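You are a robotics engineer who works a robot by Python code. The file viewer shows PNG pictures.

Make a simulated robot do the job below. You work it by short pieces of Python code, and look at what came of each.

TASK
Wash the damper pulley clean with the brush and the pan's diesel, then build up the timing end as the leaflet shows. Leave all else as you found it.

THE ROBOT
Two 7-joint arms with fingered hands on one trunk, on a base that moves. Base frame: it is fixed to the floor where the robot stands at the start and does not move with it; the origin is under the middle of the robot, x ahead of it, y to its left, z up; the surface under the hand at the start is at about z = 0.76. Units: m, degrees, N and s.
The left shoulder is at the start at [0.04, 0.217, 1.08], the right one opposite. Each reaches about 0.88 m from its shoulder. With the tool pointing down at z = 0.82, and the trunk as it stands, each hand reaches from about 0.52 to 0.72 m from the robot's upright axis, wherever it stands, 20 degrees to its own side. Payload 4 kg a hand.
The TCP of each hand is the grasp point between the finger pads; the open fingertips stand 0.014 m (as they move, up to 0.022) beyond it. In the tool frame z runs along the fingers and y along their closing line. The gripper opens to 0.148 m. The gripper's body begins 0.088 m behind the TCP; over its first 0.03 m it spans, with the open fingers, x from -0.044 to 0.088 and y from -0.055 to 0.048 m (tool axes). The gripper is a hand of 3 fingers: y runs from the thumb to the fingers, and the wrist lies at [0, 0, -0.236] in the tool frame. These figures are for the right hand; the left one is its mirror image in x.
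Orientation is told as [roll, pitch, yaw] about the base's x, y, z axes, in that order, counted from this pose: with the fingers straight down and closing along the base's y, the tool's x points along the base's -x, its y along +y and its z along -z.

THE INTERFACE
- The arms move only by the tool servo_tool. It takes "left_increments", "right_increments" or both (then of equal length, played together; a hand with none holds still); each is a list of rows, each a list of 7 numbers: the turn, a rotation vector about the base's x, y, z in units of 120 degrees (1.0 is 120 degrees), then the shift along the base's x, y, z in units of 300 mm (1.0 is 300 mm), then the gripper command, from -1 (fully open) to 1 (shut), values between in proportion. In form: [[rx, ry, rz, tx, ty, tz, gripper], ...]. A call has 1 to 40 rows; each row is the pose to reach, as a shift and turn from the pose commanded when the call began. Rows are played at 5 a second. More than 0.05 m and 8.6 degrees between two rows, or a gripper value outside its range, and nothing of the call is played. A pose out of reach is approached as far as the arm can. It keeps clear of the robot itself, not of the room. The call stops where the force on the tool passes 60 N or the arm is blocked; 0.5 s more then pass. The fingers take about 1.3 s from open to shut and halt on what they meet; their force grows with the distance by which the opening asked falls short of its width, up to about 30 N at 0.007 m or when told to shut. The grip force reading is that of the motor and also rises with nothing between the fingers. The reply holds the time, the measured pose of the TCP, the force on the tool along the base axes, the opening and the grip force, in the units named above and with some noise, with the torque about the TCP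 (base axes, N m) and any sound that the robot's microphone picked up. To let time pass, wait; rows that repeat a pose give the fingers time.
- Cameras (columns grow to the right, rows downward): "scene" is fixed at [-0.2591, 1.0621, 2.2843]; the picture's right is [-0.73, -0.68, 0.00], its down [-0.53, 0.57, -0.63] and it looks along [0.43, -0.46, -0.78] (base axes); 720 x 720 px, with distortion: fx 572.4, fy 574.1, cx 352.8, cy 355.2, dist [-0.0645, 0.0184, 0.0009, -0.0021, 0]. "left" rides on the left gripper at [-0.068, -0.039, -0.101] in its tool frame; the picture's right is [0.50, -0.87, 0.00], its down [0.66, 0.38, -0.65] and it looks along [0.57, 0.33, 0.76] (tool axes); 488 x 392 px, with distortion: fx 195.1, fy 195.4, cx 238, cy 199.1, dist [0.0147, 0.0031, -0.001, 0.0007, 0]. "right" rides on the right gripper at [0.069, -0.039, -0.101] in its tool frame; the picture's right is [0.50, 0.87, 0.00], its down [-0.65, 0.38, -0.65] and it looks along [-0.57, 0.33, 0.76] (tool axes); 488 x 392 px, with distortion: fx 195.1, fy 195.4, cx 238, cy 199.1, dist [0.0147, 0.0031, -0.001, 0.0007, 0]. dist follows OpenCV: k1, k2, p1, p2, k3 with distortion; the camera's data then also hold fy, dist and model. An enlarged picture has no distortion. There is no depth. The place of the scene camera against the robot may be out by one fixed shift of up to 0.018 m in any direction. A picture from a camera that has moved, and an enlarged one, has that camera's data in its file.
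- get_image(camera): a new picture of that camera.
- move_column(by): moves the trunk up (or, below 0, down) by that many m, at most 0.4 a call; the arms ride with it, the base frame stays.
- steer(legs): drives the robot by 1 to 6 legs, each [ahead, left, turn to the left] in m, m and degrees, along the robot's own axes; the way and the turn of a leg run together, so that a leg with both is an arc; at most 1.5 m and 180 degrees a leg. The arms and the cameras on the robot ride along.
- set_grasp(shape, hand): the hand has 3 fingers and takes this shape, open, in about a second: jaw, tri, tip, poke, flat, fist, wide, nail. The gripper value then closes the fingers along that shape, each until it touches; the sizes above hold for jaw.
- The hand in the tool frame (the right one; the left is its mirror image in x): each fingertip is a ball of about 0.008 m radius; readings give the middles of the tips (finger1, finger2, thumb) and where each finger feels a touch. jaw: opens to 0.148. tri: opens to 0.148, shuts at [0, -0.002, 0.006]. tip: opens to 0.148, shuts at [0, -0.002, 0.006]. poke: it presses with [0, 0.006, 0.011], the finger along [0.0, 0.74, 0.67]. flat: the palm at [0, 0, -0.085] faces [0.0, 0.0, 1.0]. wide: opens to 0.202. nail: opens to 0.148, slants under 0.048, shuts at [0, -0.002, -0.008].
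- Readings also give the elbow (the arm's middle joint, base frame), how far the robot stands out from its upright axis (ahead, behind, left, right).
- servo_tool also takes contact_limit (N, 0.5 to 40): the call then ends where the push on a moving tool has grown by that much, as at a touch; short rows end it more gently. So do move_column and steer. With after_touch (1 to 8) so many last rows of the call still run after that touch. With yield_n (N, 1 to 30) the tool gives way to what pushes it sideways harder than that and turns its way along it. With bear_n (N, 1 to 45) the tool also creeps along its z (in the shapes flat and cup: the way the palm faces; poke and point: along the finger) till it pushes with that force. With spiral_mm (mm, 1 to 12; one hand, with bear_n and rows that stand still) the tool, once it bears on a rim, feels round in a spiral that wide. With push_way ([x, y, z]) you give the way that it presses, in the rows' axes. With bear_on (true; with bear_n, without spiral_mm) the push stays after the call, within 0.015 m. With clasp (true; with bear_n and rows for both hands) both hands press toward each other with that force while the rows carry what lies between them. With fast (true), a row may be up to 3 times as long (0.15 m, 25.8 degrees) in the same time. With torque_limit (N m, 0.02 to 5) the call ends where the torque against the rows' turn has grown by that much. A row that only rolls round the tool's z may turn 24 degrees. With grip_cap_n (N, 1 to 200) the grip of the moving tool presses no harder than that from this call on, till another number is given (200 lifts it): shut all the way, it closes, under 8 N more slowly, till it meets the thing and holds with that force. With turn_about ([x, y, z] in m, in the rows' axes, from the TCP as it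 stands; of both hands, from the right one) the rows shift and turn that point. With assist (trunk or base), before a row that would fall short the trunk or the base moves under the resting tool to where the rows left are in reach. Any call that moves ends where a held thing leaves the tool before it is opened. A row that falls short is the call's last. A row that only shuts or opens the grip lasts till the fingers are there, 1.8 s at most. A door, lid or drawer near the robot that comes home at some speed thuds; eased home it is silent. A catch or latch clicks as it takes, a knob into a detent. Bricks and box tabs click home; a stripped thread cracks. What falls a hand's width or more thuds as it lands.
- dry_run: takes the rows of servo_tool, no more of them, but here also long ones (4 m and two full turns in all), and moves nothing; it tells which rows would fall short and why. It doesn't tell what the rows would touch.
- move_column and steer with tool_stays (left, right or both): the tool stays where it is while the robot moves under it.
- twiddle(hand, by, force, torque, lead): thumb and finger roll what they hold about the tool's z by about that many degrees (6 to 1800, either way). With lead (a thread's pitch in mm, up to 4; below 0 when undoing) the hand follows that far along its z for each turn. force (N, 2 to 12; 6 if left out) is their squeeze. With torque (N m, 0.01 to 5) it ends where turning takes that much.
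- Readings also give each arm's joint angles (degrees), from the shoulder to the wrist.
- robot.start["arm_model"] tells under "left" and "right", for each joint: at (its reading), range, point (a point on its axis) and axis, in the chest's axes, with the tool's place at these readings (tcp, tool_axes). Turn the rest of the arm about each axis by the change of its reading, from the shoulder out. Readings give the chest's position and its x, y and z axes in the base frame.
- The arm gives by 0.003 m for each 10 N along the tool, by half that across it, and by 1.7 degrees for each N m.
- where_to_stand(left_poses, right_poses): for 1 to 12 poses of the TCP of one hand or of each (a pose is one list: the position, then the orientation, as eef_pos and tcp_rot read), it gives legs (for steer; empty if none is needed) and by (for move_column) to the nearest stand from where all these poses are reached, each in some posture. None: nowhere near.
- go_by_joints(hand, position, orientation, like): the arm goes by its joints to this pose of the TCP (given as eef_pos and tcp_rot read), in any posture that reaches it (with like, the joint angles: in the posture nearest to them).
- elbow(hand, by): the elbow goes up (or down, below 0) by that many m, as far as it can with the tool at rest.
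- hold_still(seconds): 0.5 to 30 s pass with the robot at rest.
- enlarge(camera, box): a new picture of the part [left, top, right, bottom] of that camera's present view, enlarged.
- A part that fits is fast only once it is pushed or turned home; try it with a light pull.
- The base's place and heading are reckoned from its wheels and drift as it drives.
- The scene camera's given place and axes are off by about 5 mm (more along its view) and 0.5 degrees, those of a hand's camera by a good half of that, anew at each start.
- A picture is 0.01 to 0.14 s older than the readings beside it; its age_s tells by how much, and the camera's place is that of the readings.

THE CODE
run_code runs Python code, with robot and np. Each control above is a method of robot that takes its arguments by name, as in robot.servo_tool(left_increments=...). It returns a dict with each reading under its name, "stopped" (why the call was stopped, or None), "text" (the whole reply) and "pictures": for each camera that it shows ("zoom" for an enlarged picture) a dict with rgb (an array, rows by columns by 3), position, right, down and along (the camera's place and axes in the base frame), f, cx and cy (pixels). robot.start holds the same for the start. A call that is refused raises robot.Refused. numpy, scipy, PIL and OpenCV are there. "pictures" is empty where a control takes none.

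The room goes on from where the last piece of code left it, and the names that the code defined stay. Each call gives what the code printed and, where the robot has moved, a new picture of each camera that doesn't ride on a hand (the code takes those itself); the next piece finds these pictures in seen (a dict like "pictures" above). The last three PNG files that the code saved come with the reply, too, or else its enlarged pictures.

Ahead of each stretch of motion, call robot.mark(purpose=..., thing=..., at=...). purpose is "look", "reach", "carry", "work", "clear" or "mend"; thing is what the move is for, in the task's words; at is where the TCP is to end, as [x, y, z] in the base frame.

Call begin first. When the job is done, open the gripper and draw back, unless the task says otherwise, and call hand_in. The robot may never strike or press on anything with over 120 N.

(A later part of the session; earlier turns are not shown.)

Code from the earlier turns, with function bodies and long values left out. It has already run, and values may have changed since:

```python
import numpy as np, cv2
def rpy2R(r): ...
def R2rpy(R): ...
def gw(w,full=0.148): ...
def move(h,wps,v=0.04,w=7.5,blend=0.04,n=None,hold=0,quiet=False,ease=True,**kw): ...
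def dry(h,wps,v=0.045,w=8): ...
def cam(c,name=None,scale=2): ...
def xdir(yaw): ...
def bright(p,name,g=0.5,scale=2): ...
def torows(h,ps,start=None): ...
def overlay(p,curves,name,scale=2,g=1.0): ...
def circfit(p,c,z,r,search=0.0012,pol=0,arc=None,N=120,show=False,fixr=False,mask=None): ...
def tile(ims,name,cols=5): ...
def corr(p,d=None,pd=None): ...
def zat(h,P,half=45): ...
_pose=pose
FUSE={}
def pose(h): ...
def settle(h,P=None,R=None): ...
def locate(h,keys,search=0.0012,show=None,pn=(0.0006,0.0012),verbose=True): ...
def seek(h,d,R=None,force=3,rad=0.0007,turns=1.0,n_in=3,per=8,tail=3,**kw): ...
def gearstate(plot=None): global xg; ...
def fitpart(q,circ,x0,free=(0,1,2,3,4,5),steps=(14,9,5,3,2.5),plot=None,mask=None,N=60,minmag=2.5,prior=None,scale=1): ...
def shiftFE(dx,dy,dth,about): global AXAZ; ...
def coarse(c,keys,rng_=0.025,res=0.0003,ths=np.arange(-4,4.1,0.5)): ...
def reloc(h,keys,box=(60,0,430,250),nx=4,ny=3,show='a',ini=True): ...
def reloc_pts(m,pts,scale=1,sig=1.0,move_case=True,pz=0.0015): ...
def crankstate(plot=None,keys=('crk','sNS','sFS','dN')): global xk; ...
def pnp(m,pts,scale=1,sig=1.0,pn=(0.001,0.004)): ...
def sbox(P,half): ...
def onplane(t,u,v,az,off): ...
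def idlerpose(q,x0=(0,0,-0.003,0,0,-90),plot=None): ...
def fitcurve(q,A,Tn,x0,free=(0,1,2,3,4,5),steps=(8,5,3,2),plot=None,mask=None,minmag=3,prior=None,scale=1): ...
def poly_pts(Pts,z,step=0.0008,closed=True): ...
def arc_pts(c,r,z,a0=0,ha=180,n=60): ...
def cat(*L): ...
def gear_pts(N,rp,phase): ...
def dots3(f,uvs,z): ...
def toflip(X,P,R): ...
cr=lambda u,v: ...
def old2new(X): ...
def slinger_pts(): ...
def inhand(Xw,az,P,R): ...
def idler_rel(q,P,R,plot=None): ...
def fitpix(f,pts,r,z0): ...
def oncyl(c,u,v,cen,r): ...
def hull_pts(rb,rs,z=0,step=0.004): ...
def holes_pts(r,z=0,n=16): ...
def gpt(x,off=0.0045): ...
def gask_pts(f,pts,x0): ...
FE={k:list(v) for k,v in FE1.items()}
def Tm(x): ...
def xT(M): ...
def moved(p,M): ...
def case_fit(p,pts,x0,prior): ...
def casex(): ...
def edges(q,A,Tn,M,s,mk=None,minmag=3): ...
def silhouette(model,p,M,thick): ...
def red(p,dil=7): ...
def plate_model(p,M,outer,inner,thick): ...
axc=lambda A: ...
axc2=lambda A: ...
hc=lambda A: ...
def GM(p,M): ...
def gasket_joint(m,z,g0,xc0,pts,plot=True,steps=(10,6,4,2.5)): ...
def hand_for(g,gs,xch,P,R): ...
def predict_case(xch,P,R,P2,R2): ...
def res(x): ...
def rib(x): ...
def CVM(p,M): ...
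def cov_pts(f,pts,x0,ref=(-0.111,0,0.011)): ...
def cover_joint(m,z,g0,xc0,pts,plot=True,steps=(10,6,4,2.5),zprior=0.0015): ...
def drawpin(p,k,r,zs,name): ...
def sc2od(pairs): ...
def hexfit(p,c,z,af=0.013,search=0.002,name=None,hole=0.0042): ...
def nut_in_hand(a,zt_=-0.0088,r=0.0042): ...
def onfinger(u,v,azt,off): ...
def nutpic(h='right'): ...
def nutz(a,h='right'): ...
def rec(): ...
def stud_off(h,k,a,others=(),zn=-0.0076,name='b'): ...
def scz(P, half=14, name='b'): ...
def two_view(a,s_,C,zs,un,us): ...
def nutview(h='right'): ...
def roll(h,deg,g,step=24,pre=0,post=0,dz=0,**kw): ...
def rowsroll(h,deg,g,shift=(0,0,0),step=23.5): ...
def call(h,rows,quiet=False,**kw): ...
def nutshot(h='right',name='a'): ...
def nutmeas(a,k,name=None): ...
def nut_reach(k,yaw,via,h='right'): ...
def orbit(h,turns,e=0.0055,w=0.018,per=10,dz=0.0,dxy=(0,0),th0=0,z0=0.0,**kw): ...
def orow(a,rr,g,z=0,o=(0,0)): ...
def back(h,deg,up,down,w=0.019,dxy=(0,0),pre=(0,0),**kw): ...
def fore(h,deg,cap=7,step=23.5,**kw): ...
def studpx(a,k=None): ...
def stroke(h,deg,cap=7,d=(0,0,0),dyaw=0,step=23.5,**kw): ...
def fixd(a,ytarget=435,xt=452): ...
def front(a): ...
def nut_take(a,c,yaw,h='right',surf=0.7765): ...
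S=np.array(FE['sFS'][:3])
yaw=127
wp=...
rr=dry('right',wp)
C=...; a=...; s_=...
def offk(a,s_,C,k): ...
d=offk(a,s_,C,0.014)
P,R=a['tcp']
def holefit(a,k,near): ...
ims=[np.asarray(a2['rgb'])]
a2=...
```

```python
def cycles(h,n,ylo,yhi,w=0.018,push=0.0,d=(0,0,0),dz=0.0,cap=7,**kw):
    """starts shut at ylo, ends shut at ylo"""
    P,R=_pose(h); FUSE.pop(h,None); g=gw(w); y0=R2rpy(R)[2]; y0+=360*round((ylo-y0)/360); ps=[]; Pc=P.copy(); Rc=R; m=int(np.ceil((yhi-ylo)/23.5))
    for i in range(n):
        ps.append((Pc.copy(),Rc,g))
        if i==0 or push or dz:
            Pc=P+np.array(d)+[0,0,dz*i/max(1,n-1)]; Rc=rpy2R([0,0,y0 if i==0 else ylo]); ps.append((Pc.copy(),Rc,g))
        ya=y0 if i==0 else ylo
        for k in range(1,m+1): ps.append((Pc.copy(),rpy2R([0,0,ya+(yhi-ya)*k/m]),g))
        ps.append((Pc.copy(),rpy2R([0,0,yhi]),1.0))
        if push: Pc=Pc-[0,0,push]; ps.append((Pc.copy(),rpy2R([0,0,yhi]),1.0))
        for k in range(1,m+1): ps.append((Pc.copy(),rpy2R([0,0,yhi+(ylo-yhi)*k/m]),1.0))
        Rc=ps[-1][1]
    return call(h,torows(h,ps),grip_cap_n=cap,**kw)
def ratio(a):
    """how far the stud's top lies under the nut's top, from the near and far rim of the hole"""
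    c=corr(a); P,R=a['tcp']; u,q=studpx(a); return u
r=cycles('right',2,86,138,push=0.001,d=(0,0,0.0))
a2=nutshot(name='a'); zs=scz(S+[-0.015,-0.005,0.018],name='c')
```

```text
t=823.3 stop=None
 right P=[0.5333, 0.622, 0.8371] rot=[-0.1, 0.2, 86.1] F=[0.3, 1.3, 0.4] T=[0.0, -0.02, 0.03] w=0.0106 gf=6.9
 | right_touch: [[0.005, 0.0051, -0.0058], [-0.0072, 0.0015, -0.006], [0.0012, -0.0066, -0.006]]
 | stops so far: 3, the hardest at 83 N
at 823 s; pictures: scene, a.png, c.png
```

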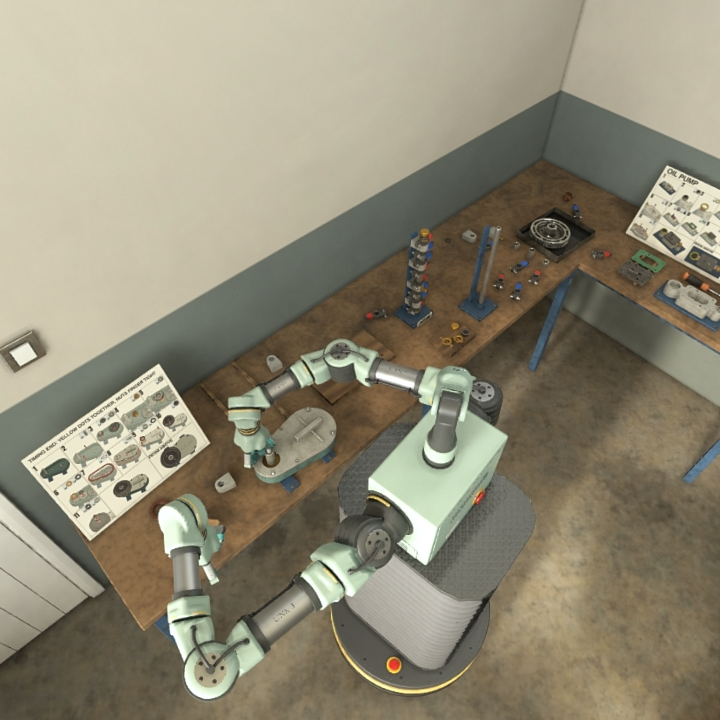

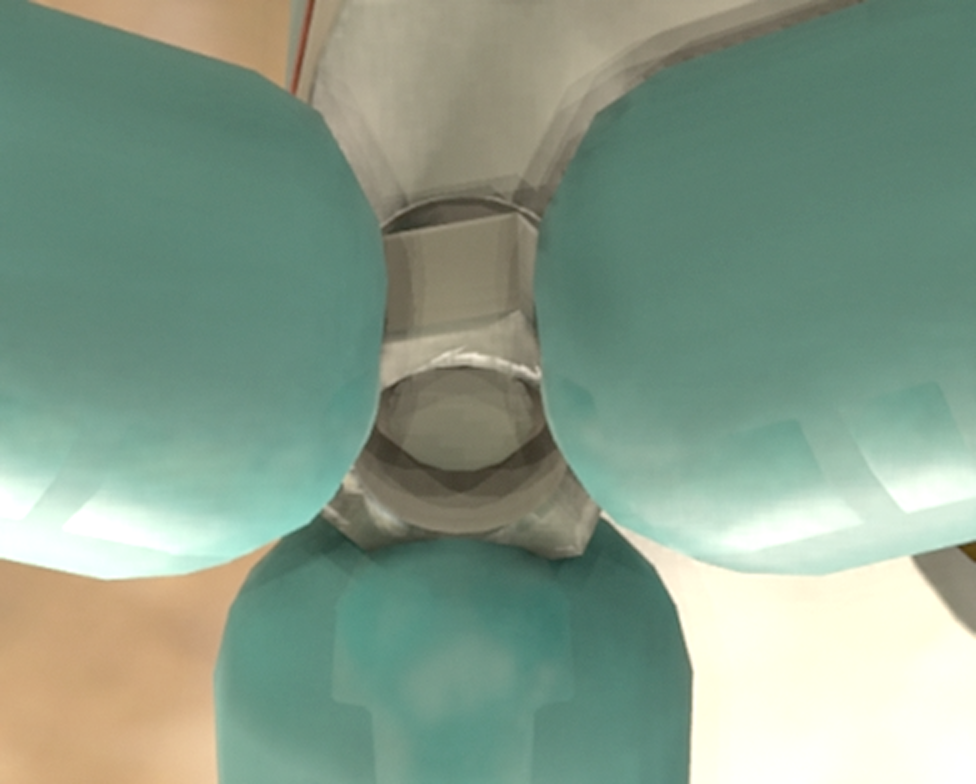

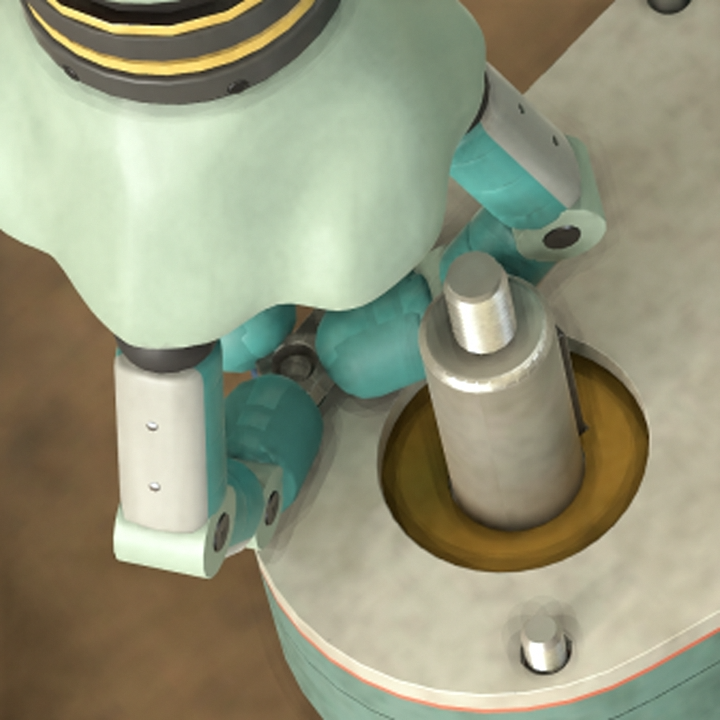

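```python
def cycles(h,n,ylo,yhi,w=0.018,d=(0,0,0),cap=7,nopen=2,**kw):
    """starts shut at ylo, ends shut at ylo"""
    P,R=_pose(h); FUSE.pop(h,None); g=gw(w); y0=R2rpy(R)[2]; y0+=360*round((ylo-y0)/360); ps=[]; Pc=P+np.array(d); m=int(np.ceil((yhi-ylo)/23.5))
    for i in range(n):
        ya=y0 if i==0 else ylo
        for k in range(1,nopen+1): ps.append((P+(Pc-P)*(1 if i else (k-1)/(nopen-1)),rpy2R([0,0,ya+1.0*k]),g))
        ya+=nopen
        for k in range(1,m+1): ps.append((Pc,rpy2R([0,0,ya+(yhi-ya)*k/m]),g))
        ps.append((Pc,rpy2R([0,0,yhi]),1.0))
        for k in range(1,m+1): ps.append((Pc,rpy2R([0,0,yhi+(ylo-yhi)*k/m]),1.0))
    return call(h,torows(h,ps),grip_cap_n=cap,**kw)
r=cycles('right',4,86,139)
a2=nutshot(name='a')
```

```text
t=834.1 stop=None
 right P=[0.5322, 0.621, 0.8363] rot=[0.1, -0.3, 86.0] F=[0.0, 0.7, 0.0] T=[-0.02, 0.01, -0.01] w=0.0103 gf=5.1
 | right_touch: [[0.0059, 0.0037, -0.0064], [-0.0061, 0.0017, -0.0062], [0.0009, -0.0072, -0.0062]]
 | stops so far: 3, the hardest at 83 N
at 834 s; pictures: scene, a.png
```

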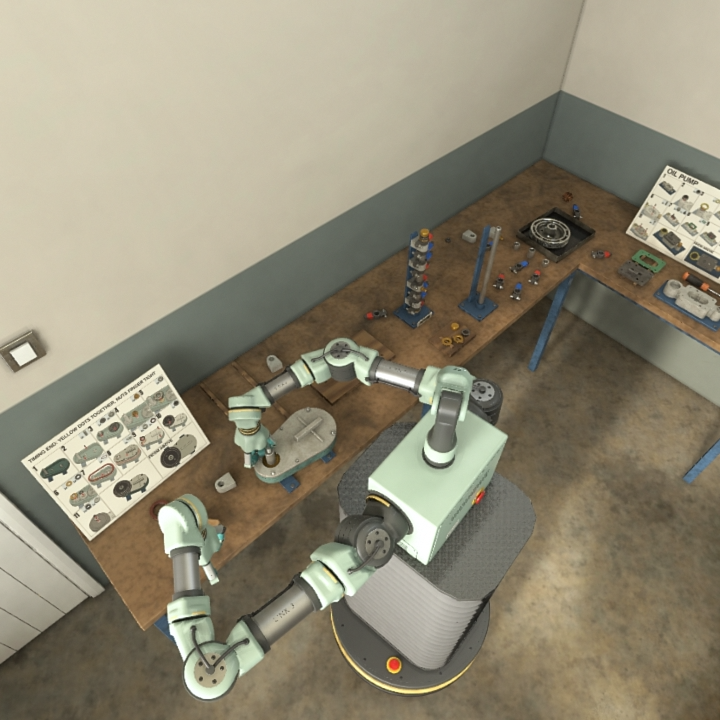

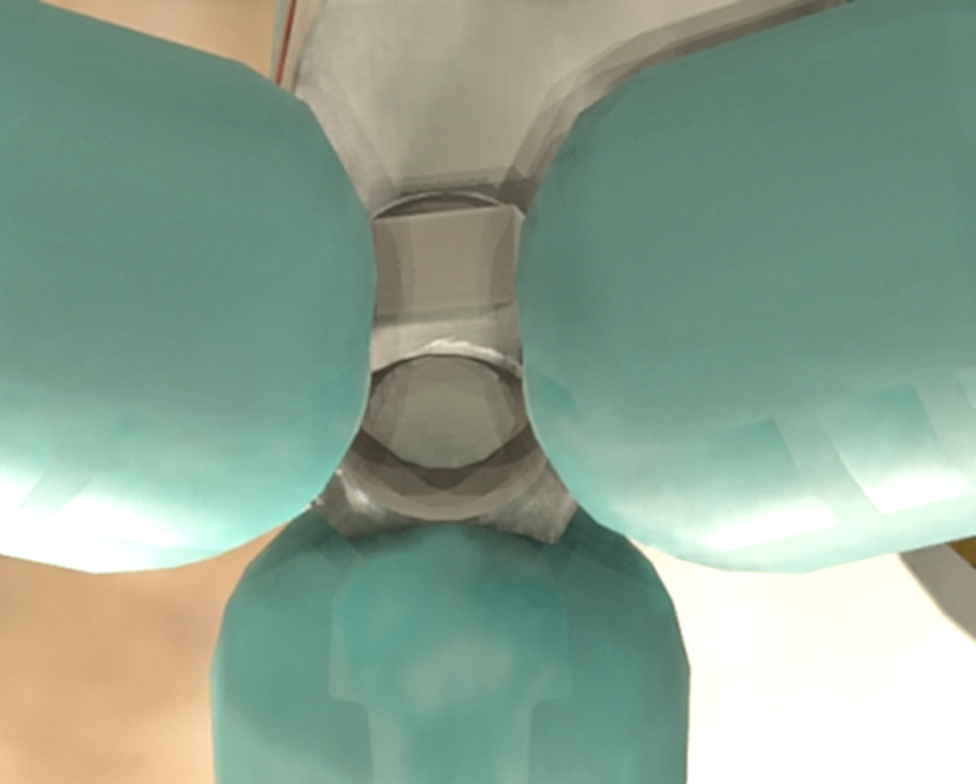

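```python
def nutdepth(a):
    """rows of the hole's near rim, the stud top's far edge and the hole's far rim along the middle column"""
    im=cv2.GaussianBlur(np.asarray(a['rgb']).astype(np.float32),(0,0),0.7); u,q=studpx(a); x=int(round(u[0]/2)); pr=im[:,x-3:x+4].mean(1)
    d=np.linalg.norm(pr[2:]-pr[:-2],axis=1); from scipy.signal import find_peaks
    k,_=find_peaks(d,height=7,distance=3); return u.round(0),[(int(2*(i+1)),int(d[i])) for i in k if 80<i<290]
ims=[]
for i in range(2):
    r=cycles('right',4,86,139,nopen=3,d=(0,0,-0.0004)); a2=nutshot(name='a'); ims.append(np.asarray(a2['rgb'])); print(nutdepth(a2))
tile(ims,'b',2)
```

```text
t=845.5 stop=None
 right P=[0.5334, 0.6218, 0.8386] rot=[-0.2, 0.3, 85.8] F=[1.1, 0.6, 1.2] T=[0.03, 0.01, 0.01] w=0.0089 gf=7.4
 | right_touch: [[0.004, 0.0046, -0.0032], [-0.0075, 0.0016, -0.0033], [0.0022, -0.0073, -0.0032]]
 | stops so far: 3, the hardest at 83 N
Traceback (most recent call last):
  File "code358", line 9, in <module>
    r=cycles('right',4,86,139,nopen=3,d=(0,0,-0.0004)); a2=nutshot(name='a'); ims.append(np.asarray(a2['rgb'])); print(nutdepth(a2))
                                                                                                                       ~~~~~~~~^^^^
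  File "code358", line 4, in nutdepth
    im=cv2.GaussianBlur(np.asarray(a['rgb']).astype(np.float32),(0,0),0.7); u,q=studpx(a); x=int(round(u[0]/2)); pr=im[:,x-3:x+4].mean(1)
                                                                                ~~~~~~^^^
  File "code344", line 11, in studpx
    u=np.ravel(proj(c,best[0][None]))*2+0.5; return u,best[2]
                      ~~~~^^^
TypeError: 'NoneType' object is not subscriptable
at 846 s; pictures: scene, a.png
```

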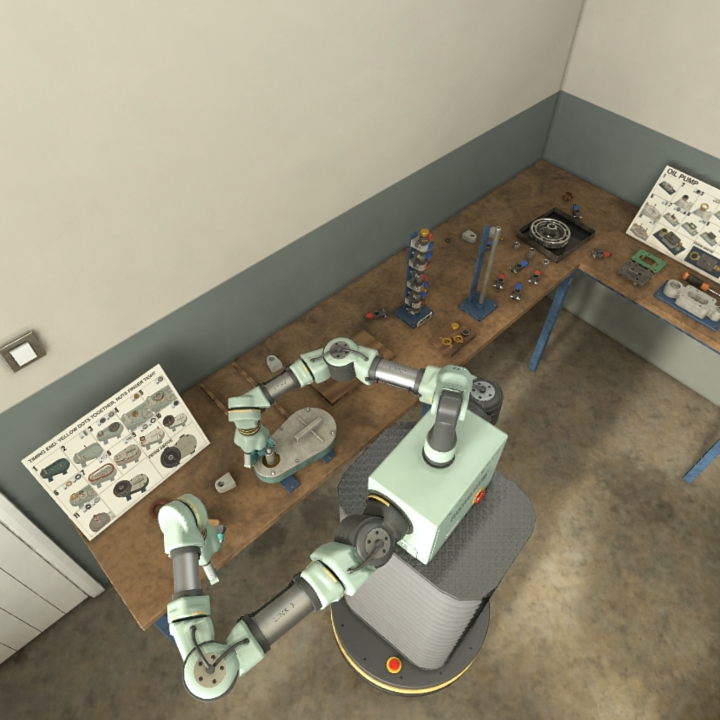

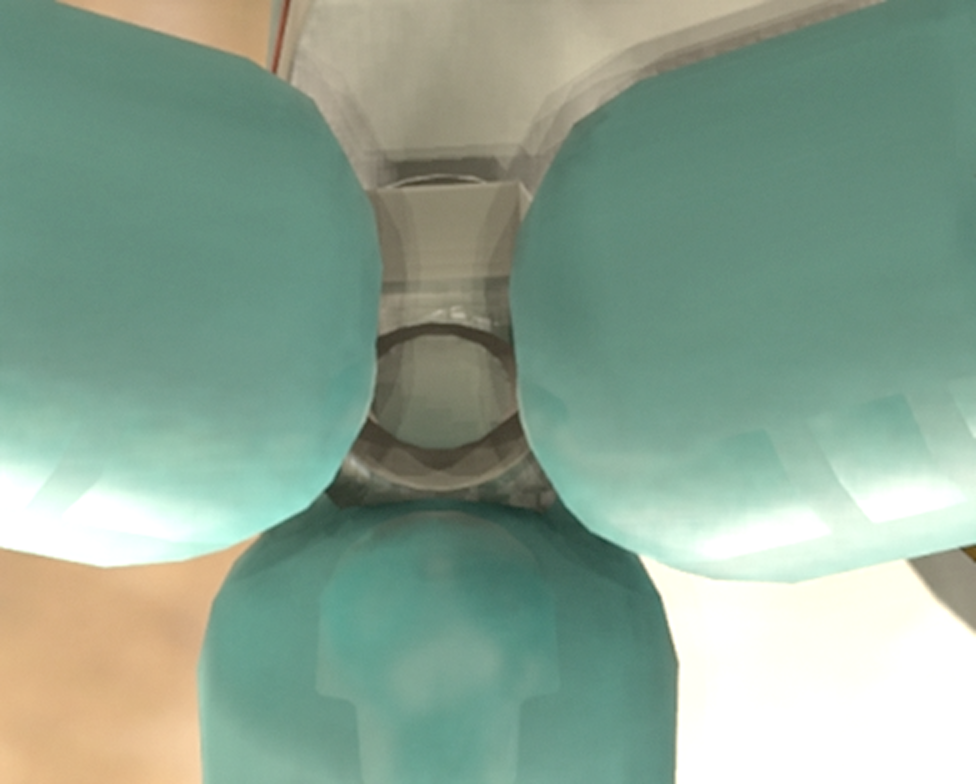

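```python
def studrow(a):
    im=cv2.GaussianBlur(np.asarray(a['rgb']).astype(np.float32),(0,0),0.7); best=None
    gy=np.linalg.norm(im[2:]-im[:-2],axis=2); xs=np.arange(-16,17,2)
    for x in range(214,240):
        for y in np.arange(180,252):
            dy=28.3*np.sqrt(1-(xs/36.5)**2); s=np.sqrt(gy[np.round(y+dy-1).astype(int),x+xs]).mean()+np.sqrt(gy[np.round(y-dy-1).astype(int),x+xs]).mean()
            if best is None or s>best[0]: best=(s,x,y)
    return np.array(best[1:])*2+0.5
def fix2(a,yt=440,xt=452):
    u=studrow(a); y=R2rpy(a['tcp'][1])[2]; d=xdir(y-240)*(u[0]-xt)/25e3+np.r_[0,0,(u[1]-yt)/15.6e3*0.8]; print('   stud px',u,'fix mm',(d*1e3).round(1)); return np.clip(d,-0.0028,0.0028)
ims=[]
for i in range(2):
    r=cycles('right',4,86,139,nopen=3,d=fix2(a2)); a2=nutshot(name='a'); ims.append(np.asarray(a2['rgb']))
    if r['stopped']: break
tile(ims,'b',2); fix2(a2)
```

```text
stud px [438.5 390.5] fix mm [ 0.5  0.2 -2.5]
t=856.9 stop=None
 right P=[0.533, 0.6221, 0.833] rot=[0.0, -0.3, 86.1] F=[-1.7, -1.4, 0.0] T=[0.05, -0.01, 0.01] w=0.0036 gf=7.1
 | right_touch: [[0.0067, 0.0032, -0.0081], [-0.006, 0.0026, -0.0088], [0.0001, -0.0067, -0.008]]
 | stops so far: 3, the hardest at 83 N
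   stud px [446.5 474.5] fix mm [0.2 0.1 1.8]
t=868.5 stop=None
 right P=[0.5334, 0.6221, 0.8371] rot=[0.1, 0.4, 85.9] F=[-1.8, -0.3, 1.5] T=[0.01, 0.02, 0.01] w=0.0103 gf=7.3
 | right_touch: [[0.0051, 0.0048, -0.0036], [-0.0057, 0.0014, -0.0041], [0.0025, -0.0072, -0.0035]]
 | stops so far: 3, the hardest at 83 N
   stud px [454.5 418.5] fix mm [-0.1 -0.  -1.1]
at 869 s; pictures: scene, a.png, b.png
```

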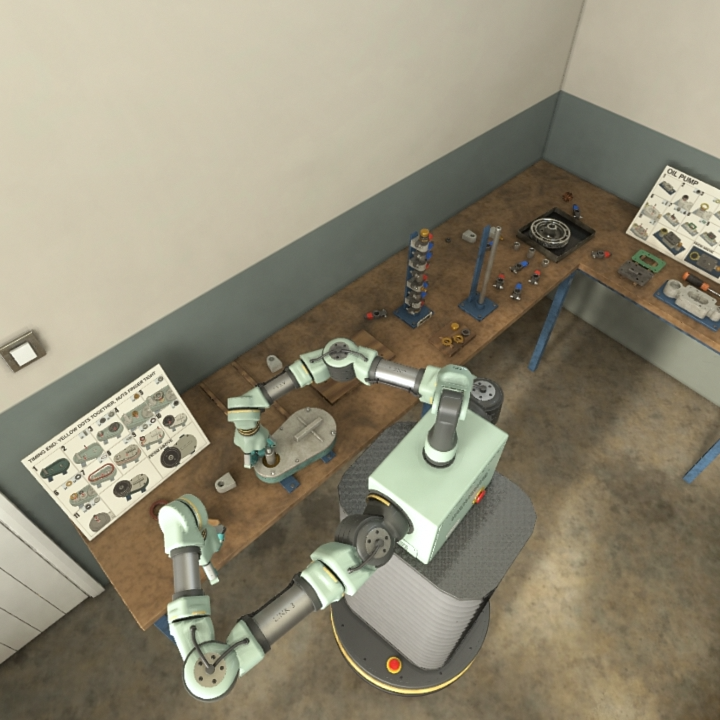

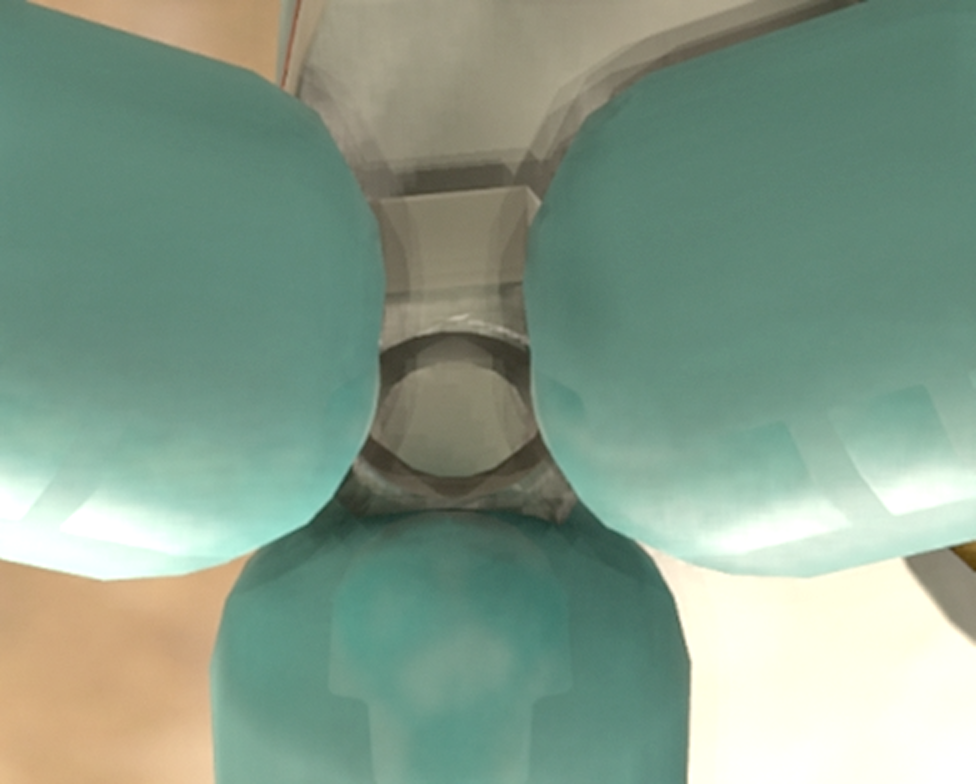

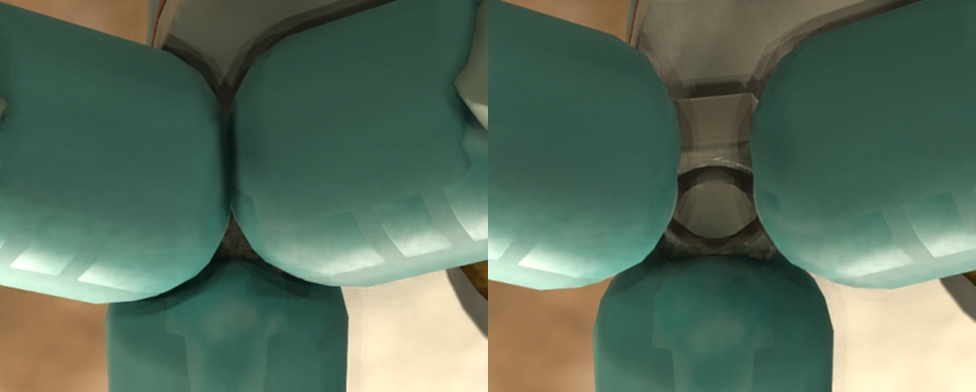

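```python
ims=[]
for i in range(2):
    r=cycles('right',4,86,139,nopen=3,d=fix2(a2,430+10*i)); a2=nutshot(name='a'); ims.append(np.asarray(a2['rgb']))
    if r['stopped']: break
tile(ims,'b',2); fix2(a2)
```

```text
stud px [454.5 418.5] fix mm [-0.1 -0.  -0.6]
t=879.9 stop=None
 right P=[0.5335, 0.622, 0.8373] rot=[-0.3, -0.4, 86.0] F=[0.1, -2.1, 1.8] T=[-0.02, -0.02, 0.0] w=0.0103 gf=7.4
 | right_touch: [[0.0058, 0.0052, -0.0039], [-0.0068, 0.0015, -0.0029], [0.0011, -0.0063, -0.0035]]
 | stops so far: 3, the hardest at 83 N
   stud px [454.5 418.5] fix mm [-0.1 -0.  -1.1]
t=891.6 stop=None
 right P=[0.5337, 0.6213, 0.8349] rot=[0.1, 0.0, 86.2] F=[0.9, -1.3, 1.3] T=[0.03, 0.02, 0.01] w=0.0098 gf=7.0
 | right_touch: [[0.0049, 0.0046, -0.0035], [-0.0075, 0.0021, -0.0049], [0.0012, -0.0065, -0.0046]]
 | stops so far: 3, the hardest at 83 N
   stud px [462.5 466.5] fix mm [-0.4 -0.2  1.4]
at 892 s; pictures: scene, a.png, b.png
```

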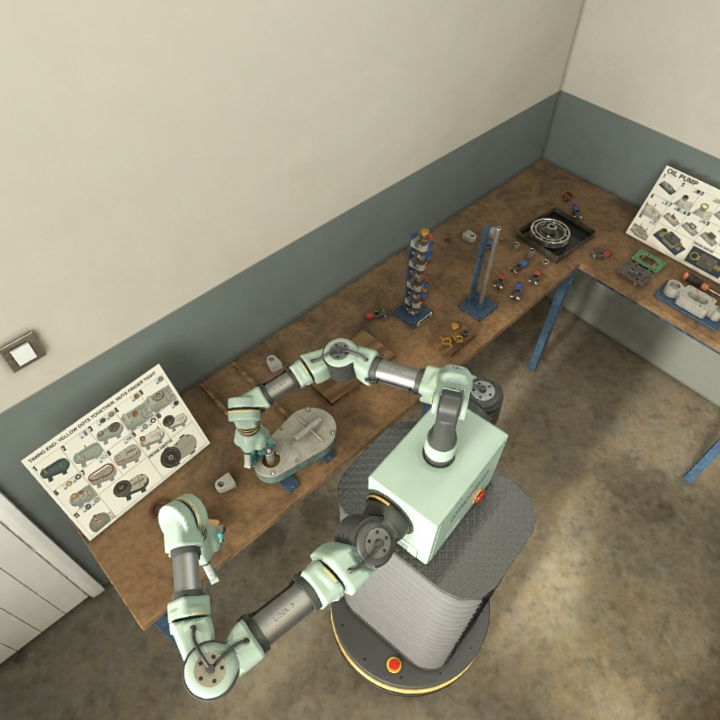

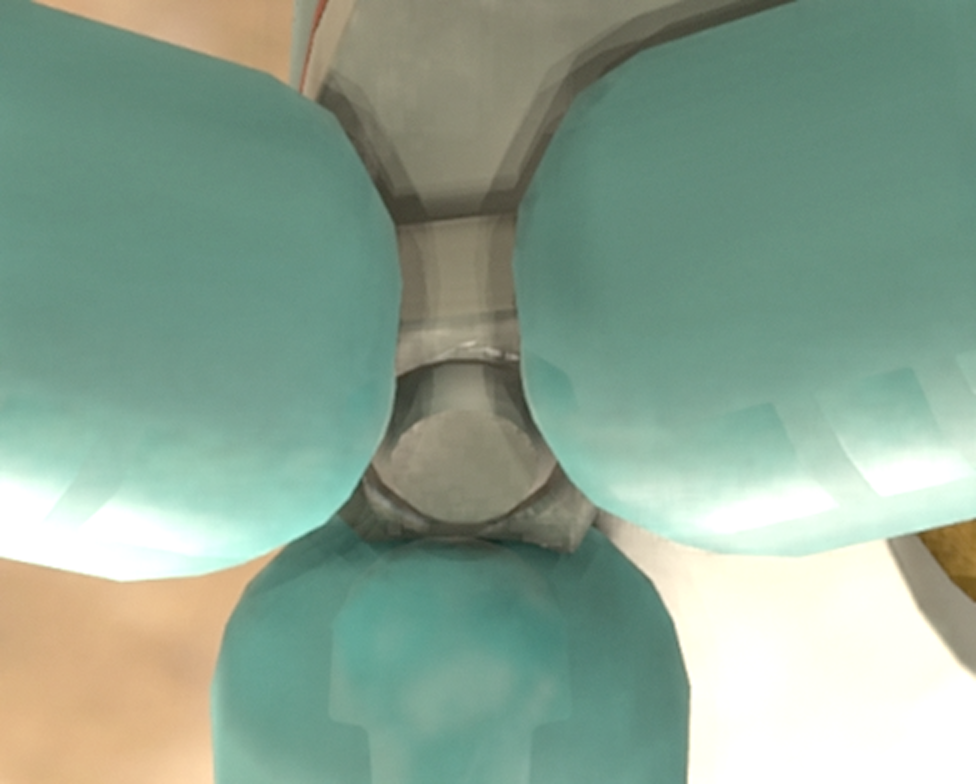

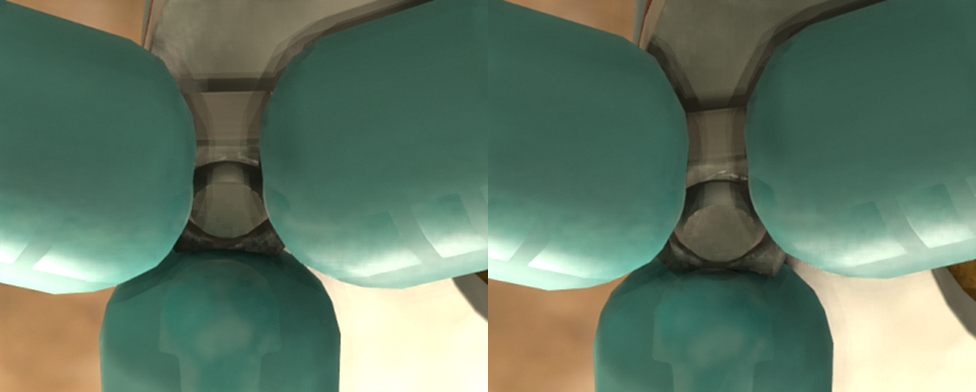

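```python
ims=[]
r=cycles('right',3,86,139,nopen=3,d=fix2(a2,460)); a2=nutshot(name='a'); ims.append(np.asarray(a2['rgb']))
for i in range(3):
    if r['stopped'] or r['right_gripper_width']<0.0075 or r['right_ft_force'][2]>5: break
    r=cycles('right',1,86,139,nopen=3,d=fix2(a2,458)); a2=nutshot(name='a'); ims.append(np.asarray(a2['rgb']))
tile(ims,'b',2)
```

```text
stud px [462.5 466.5] fix mm [-0.4 -0.2  0.3]
t=900.0 stop=None
 right P=[0.5343, 0.6217, 0.8363] rot=[0.1, 0.2, 85.7] F=[1.3, 0.0, 3.5] T=[-0.01, -0.01, 0.04] w=0.0094 gf=5.7
 | right_touch: [[0.006, 0.004, -0.0033], [-0.0057, 0.0023, -0.0031], [0.0013, -0.0064, -0.0041]]
 | stops so far: 3, the hardest at 83 N
   stud px [464.5 444.5] fix mm [-0.5 -0.2 -0.7]
t=903.3 stop=None
 right P=[0.5323, 0.6225, 0.8374] rot=[-0.3, -0.1, 86.3] F=[2.7, -1.3, 13.5] T=[0.04, -0.12, 0.01] w=0.0082 gf=7.1
 | right_touch: [[0.0032, 0.0021, -0.004], [-0.0033, 0.0009, -0.0043], [0.0008, -0.0061, -0.0027]]
 | stops so far: 3, the hardest at 83 N
at 904 s; pictures: scene, a.png, b.png
```

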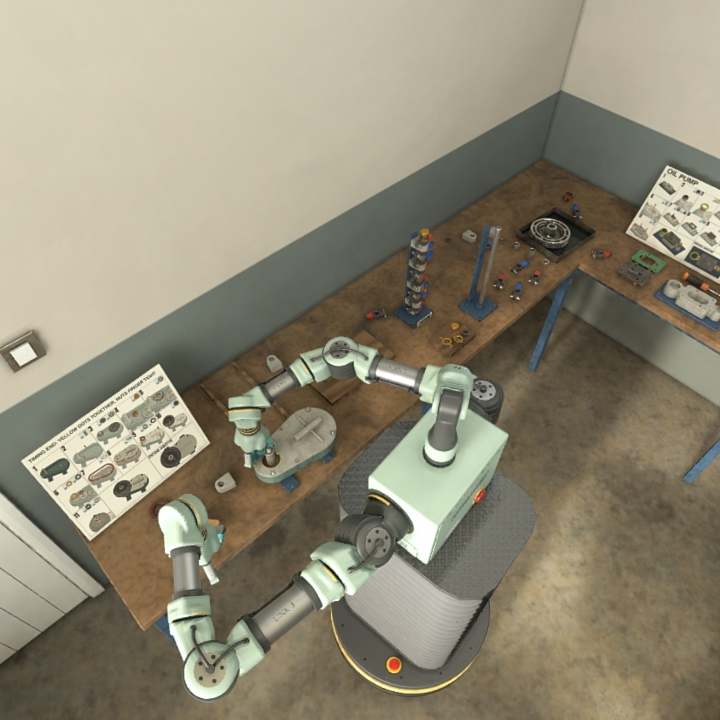

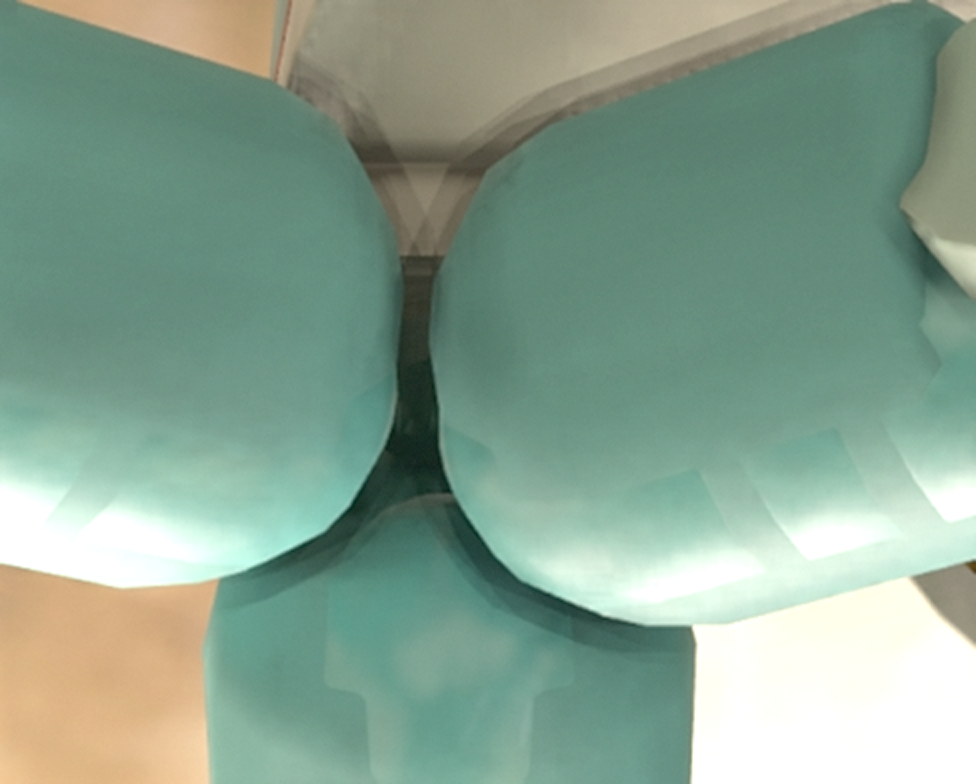

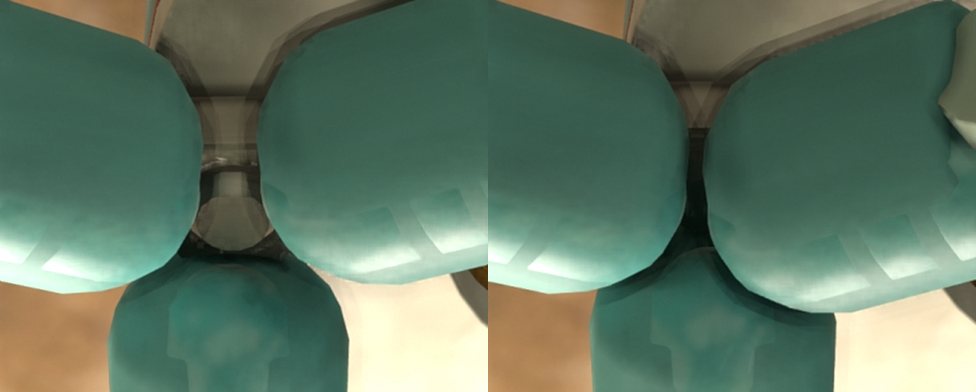

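```python
g=gw(0.018)
r=call('right',[[0,0,1/120,0,0,0,g],[0,0,2/120,0,0,0,g],[0,0,3/120,0,0,0,g]]+[[0,0,(3+49*k/3)/120,0,0,0,g] for k in (1,2,3)])
a2=nutshot(name='a'); fix2(a2,464)
```

```text
t=906.4 stop=None
 right P=[0.532, 0.6205, 0.835] rot=[0.2, 0.0, 138.3] F=[0.5, 0.0, -0.1] T=[0.01, 0.0, -0.01] w=0.0179 gf=0.1
 | stops so far: 3, the hardest at 83 N
   stud px [438.5 452.5] fix mm [ 0.1  0.5 -0.6]
at 906 s; pictures: scene, a.png
```

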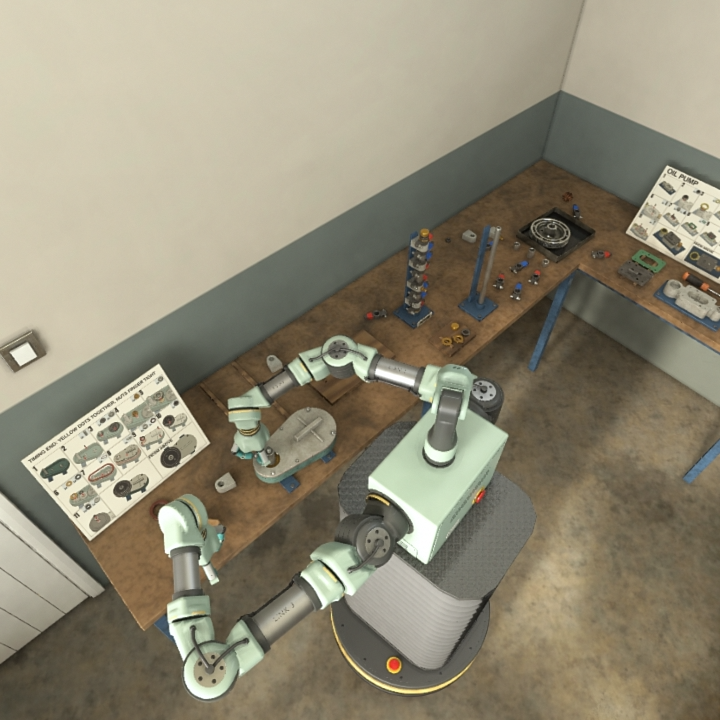

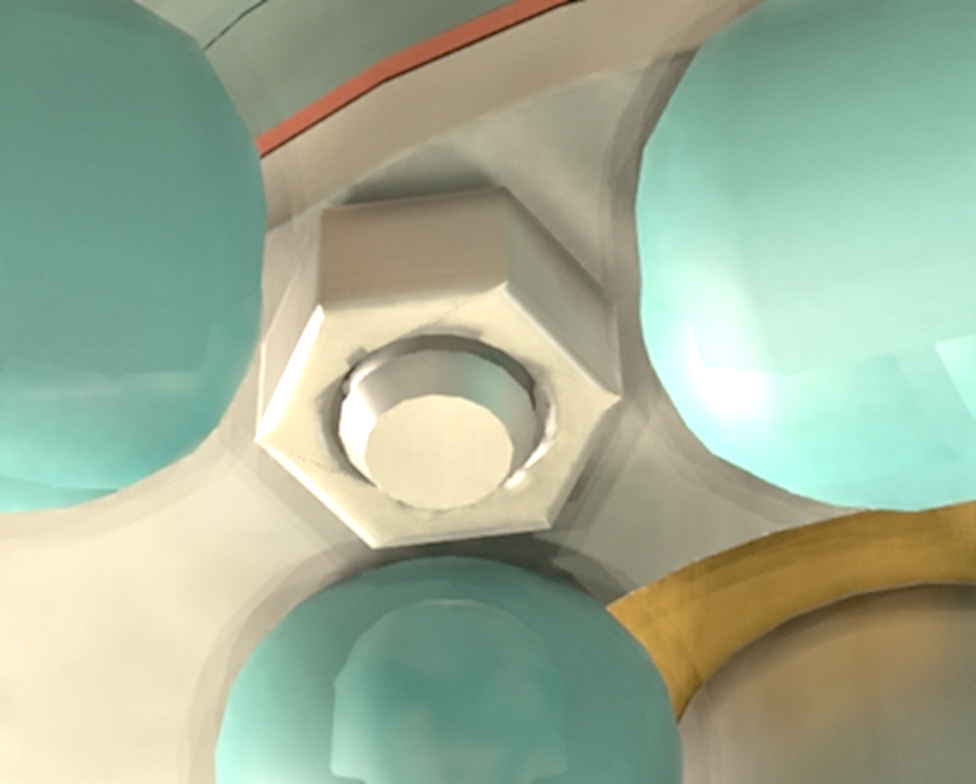

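```python
def reopen(h,deg,g=gw(0.018)):
    return call(h,[[0,0,1/120,0,0,0,g],[0,0,2/120,0,0,0,g],[0,0,3/120,0,0,0,g]]+[[0,0,(3+(deg-3)*k/3)/120,0,0,0,g] for k in (1,2,3)])
ims=[np.asarray(a2['rgb'])]
for i in range(2):
    r=stroke('right',45,cap=7,d=fix2(a2,466),step=11.3); a3=nutshot(name='a'); ims.append(np.asarray(a3['rgb']))
    r=reopen('right',45); a2=nutshot(name='a'); ims.append(np.asarray(a2['rgb']))
tile(ims,'b',3)
```

```text
stud px [438.5 452.5] fix mm [ 0.1  0.5 -0.7]
t=908.3 stop=None
 right P=[0.5346, 0.6222, 0.8388] rot=[-0.1, 0.0, 93.4] F=[2.3, -8.7, 15.6] T=[-0.08, -0.03, 0.0] w=0.0027 gf=7.0
 | stops so far: 3, the hardest at 83 N
t=911.4 stop=None
 right P=[0.5324, 0.6228, 0.8336] rot=[0.0, -0.4, 138.3] F=[1.1, -0.4, -0.5] T=[0.03, -0.01, 0.0] w=0.0176 gf=0.0
 | stops so far: 3, the hardest at 83 N
   stud px [470.5 446.5] fix mm [-0.1 -0.7 -1. ]
t=913.4 stop=None
 right P=[0.5332, 0.6224, 0.8374] rot=[-0.5, 0.2, 93.3] F=[2.6, 3.5, 18.0] T=[0.13, -0.05, 0.09] w=0.0049 gf=7.0
 | right_touch: [[0.0034, 0.0025, -0.0037], [-0.0026, 0.0014, -0.003], [0.0031, -0.007, -0.0011]]
 | stops so far: 3, the hardest at 83 N
t=915.9 stop=None
 right P=[0.5324, 0.6214, 0.8322] rot=[-0.3, 0.2, 138.4] F=[0.4, 0.5, 1.8] T=[0.03, 0.02, -0.03] w=0.0184 gf=0.1
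 | stops so far: 3, the hardest at 83 N
at 916 s; pictures: scene, a.png, b.png
```

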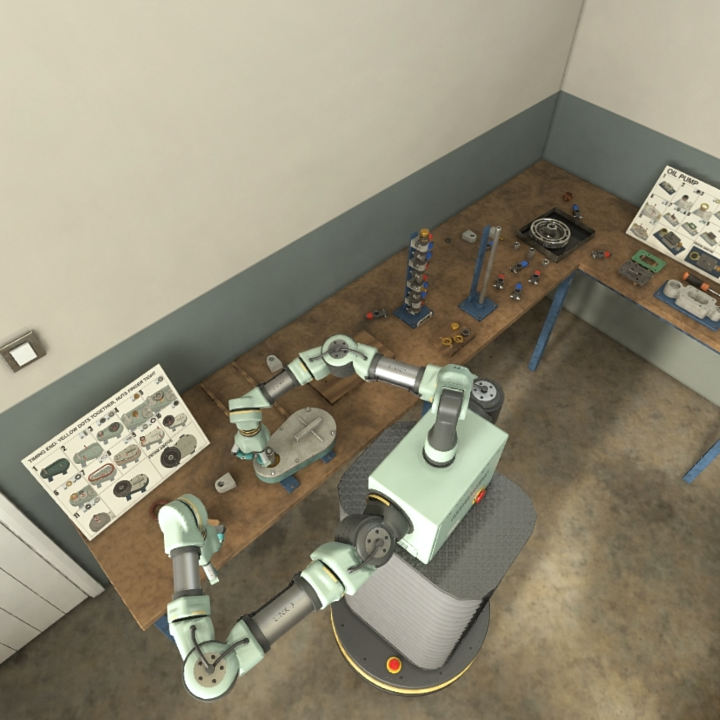

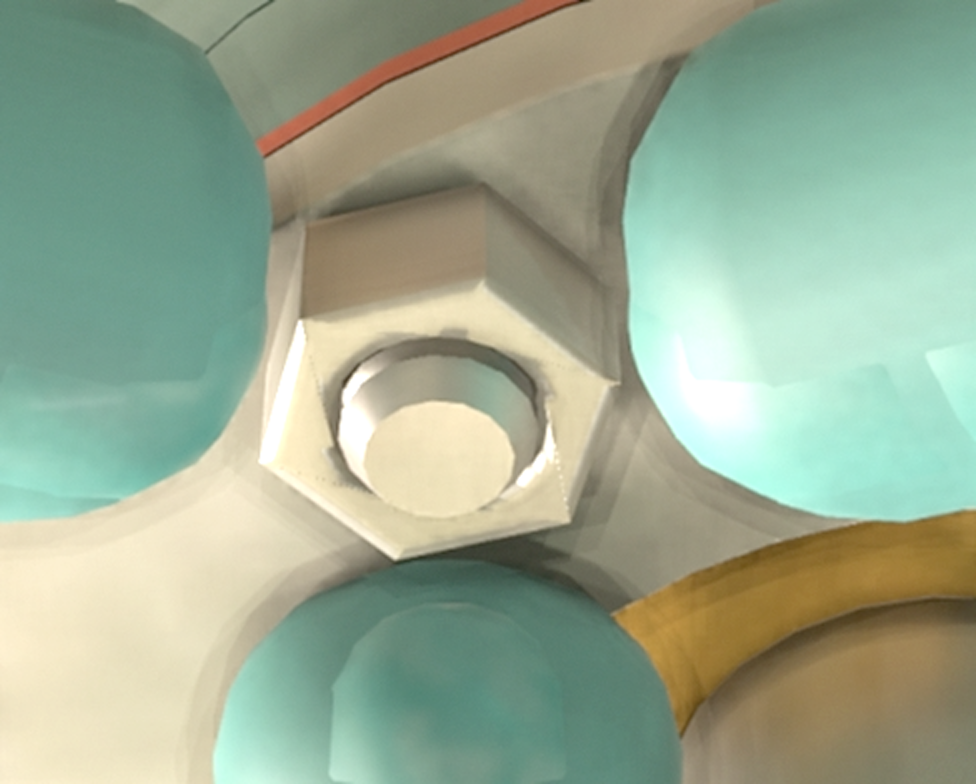

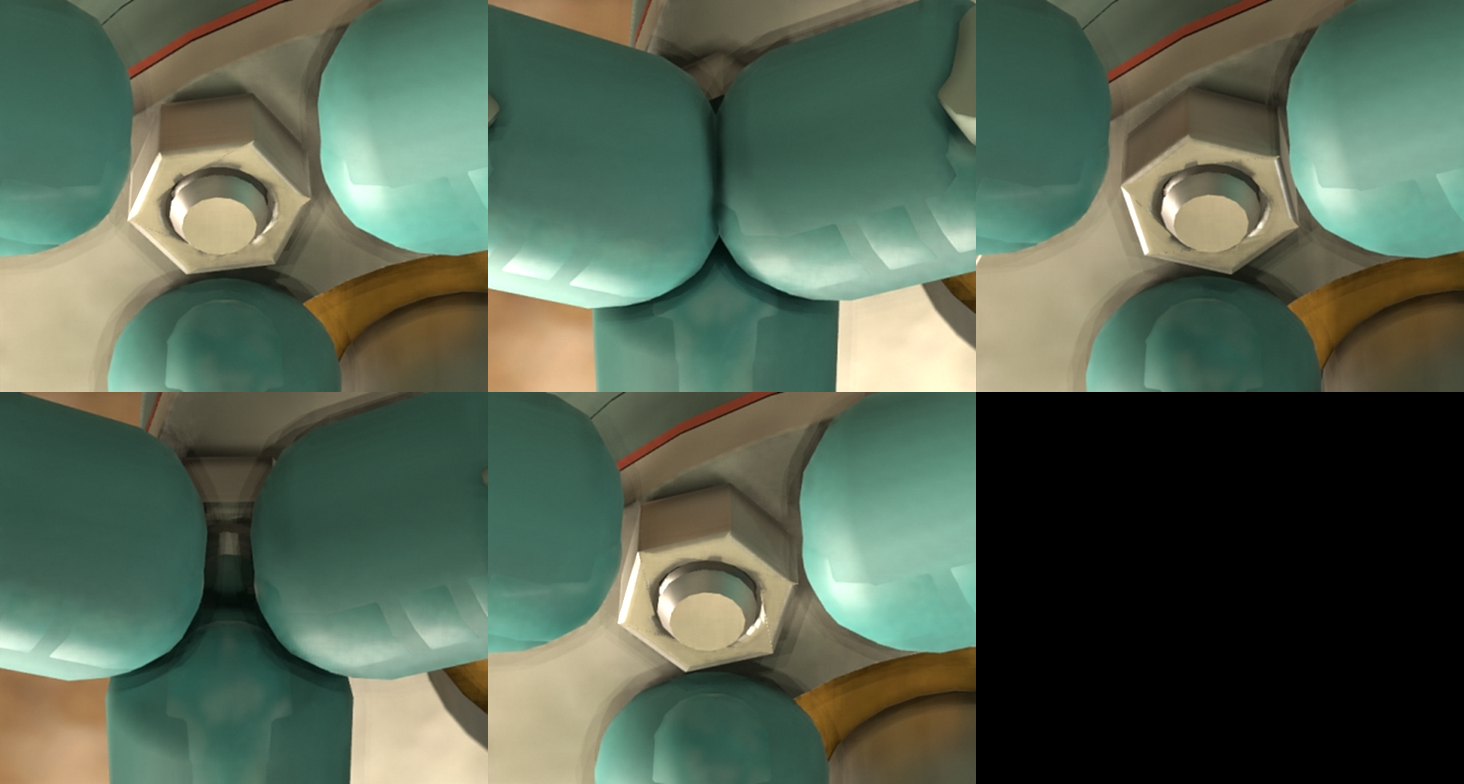

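```python
ims=[np.asarray(a2['rgb'])]
for i in range(2):
    r=stroke('right',30,cap=7,d=fix2(a2,462),step=10); a3=nutshot(name='a'); ims.append(np.asarray(a3['rgb']))
    r=reopen('right',30); a2=nutshot(name='a'); ims.append(np.asarray(a2['rgb']))
tile(ims,'b',3)
```

```text
stud px [438.5 458.5] fix mm [ 0.1  0.5 -0.2]
t=917.8 stop=None
 right P=[0.5339, 0.6203, 0.8379] rot=[-0.1, -0.1, 108.0] F=[-0.2, 0.3, 10.9] T=[-0.01, -0.03, -0.01] w=0.0071 gf=7.0
 | stops so far: 3, the hardest at 83 N
t=920.4 stop=None
 right P=[0.5323, 0.6216, 0.8333] rot=[0.2, 0.2, 138.5] F=[-0.5, 0.0, 1.4] T=[-0.02, -0.03, 0.02] w=0.0185 gf=0.0
 | stops so far: 3, the hardest at 83 N
   stud px [454.5 476.5] fix mm [-0.  -0.1  0.7]
t=922.2 stop=None
 right P=[0.5332, 0.6227, 0.8359] rot=[-0.3, -0.2, 108.3] F=[1.6, 1.9, 4.8] T=[-0.07, 0.03, 0.03] w=0.0091 gf=6.8
 | stops so far: 3, the hardest at 83 N
t=924.5 stop=None
 right P=[0.5322, 0.6212, 0.8319] rot=[0.2, -0.1, 138.3] F=[-0.3, 0.3, 1.2] T=[0.02, 0.01, 0.0] w=0.0176 gf=0.2
 | stops so far: 3, the hardest at 83 N
at 924 s; pictures: scene, a.png, b.png
```

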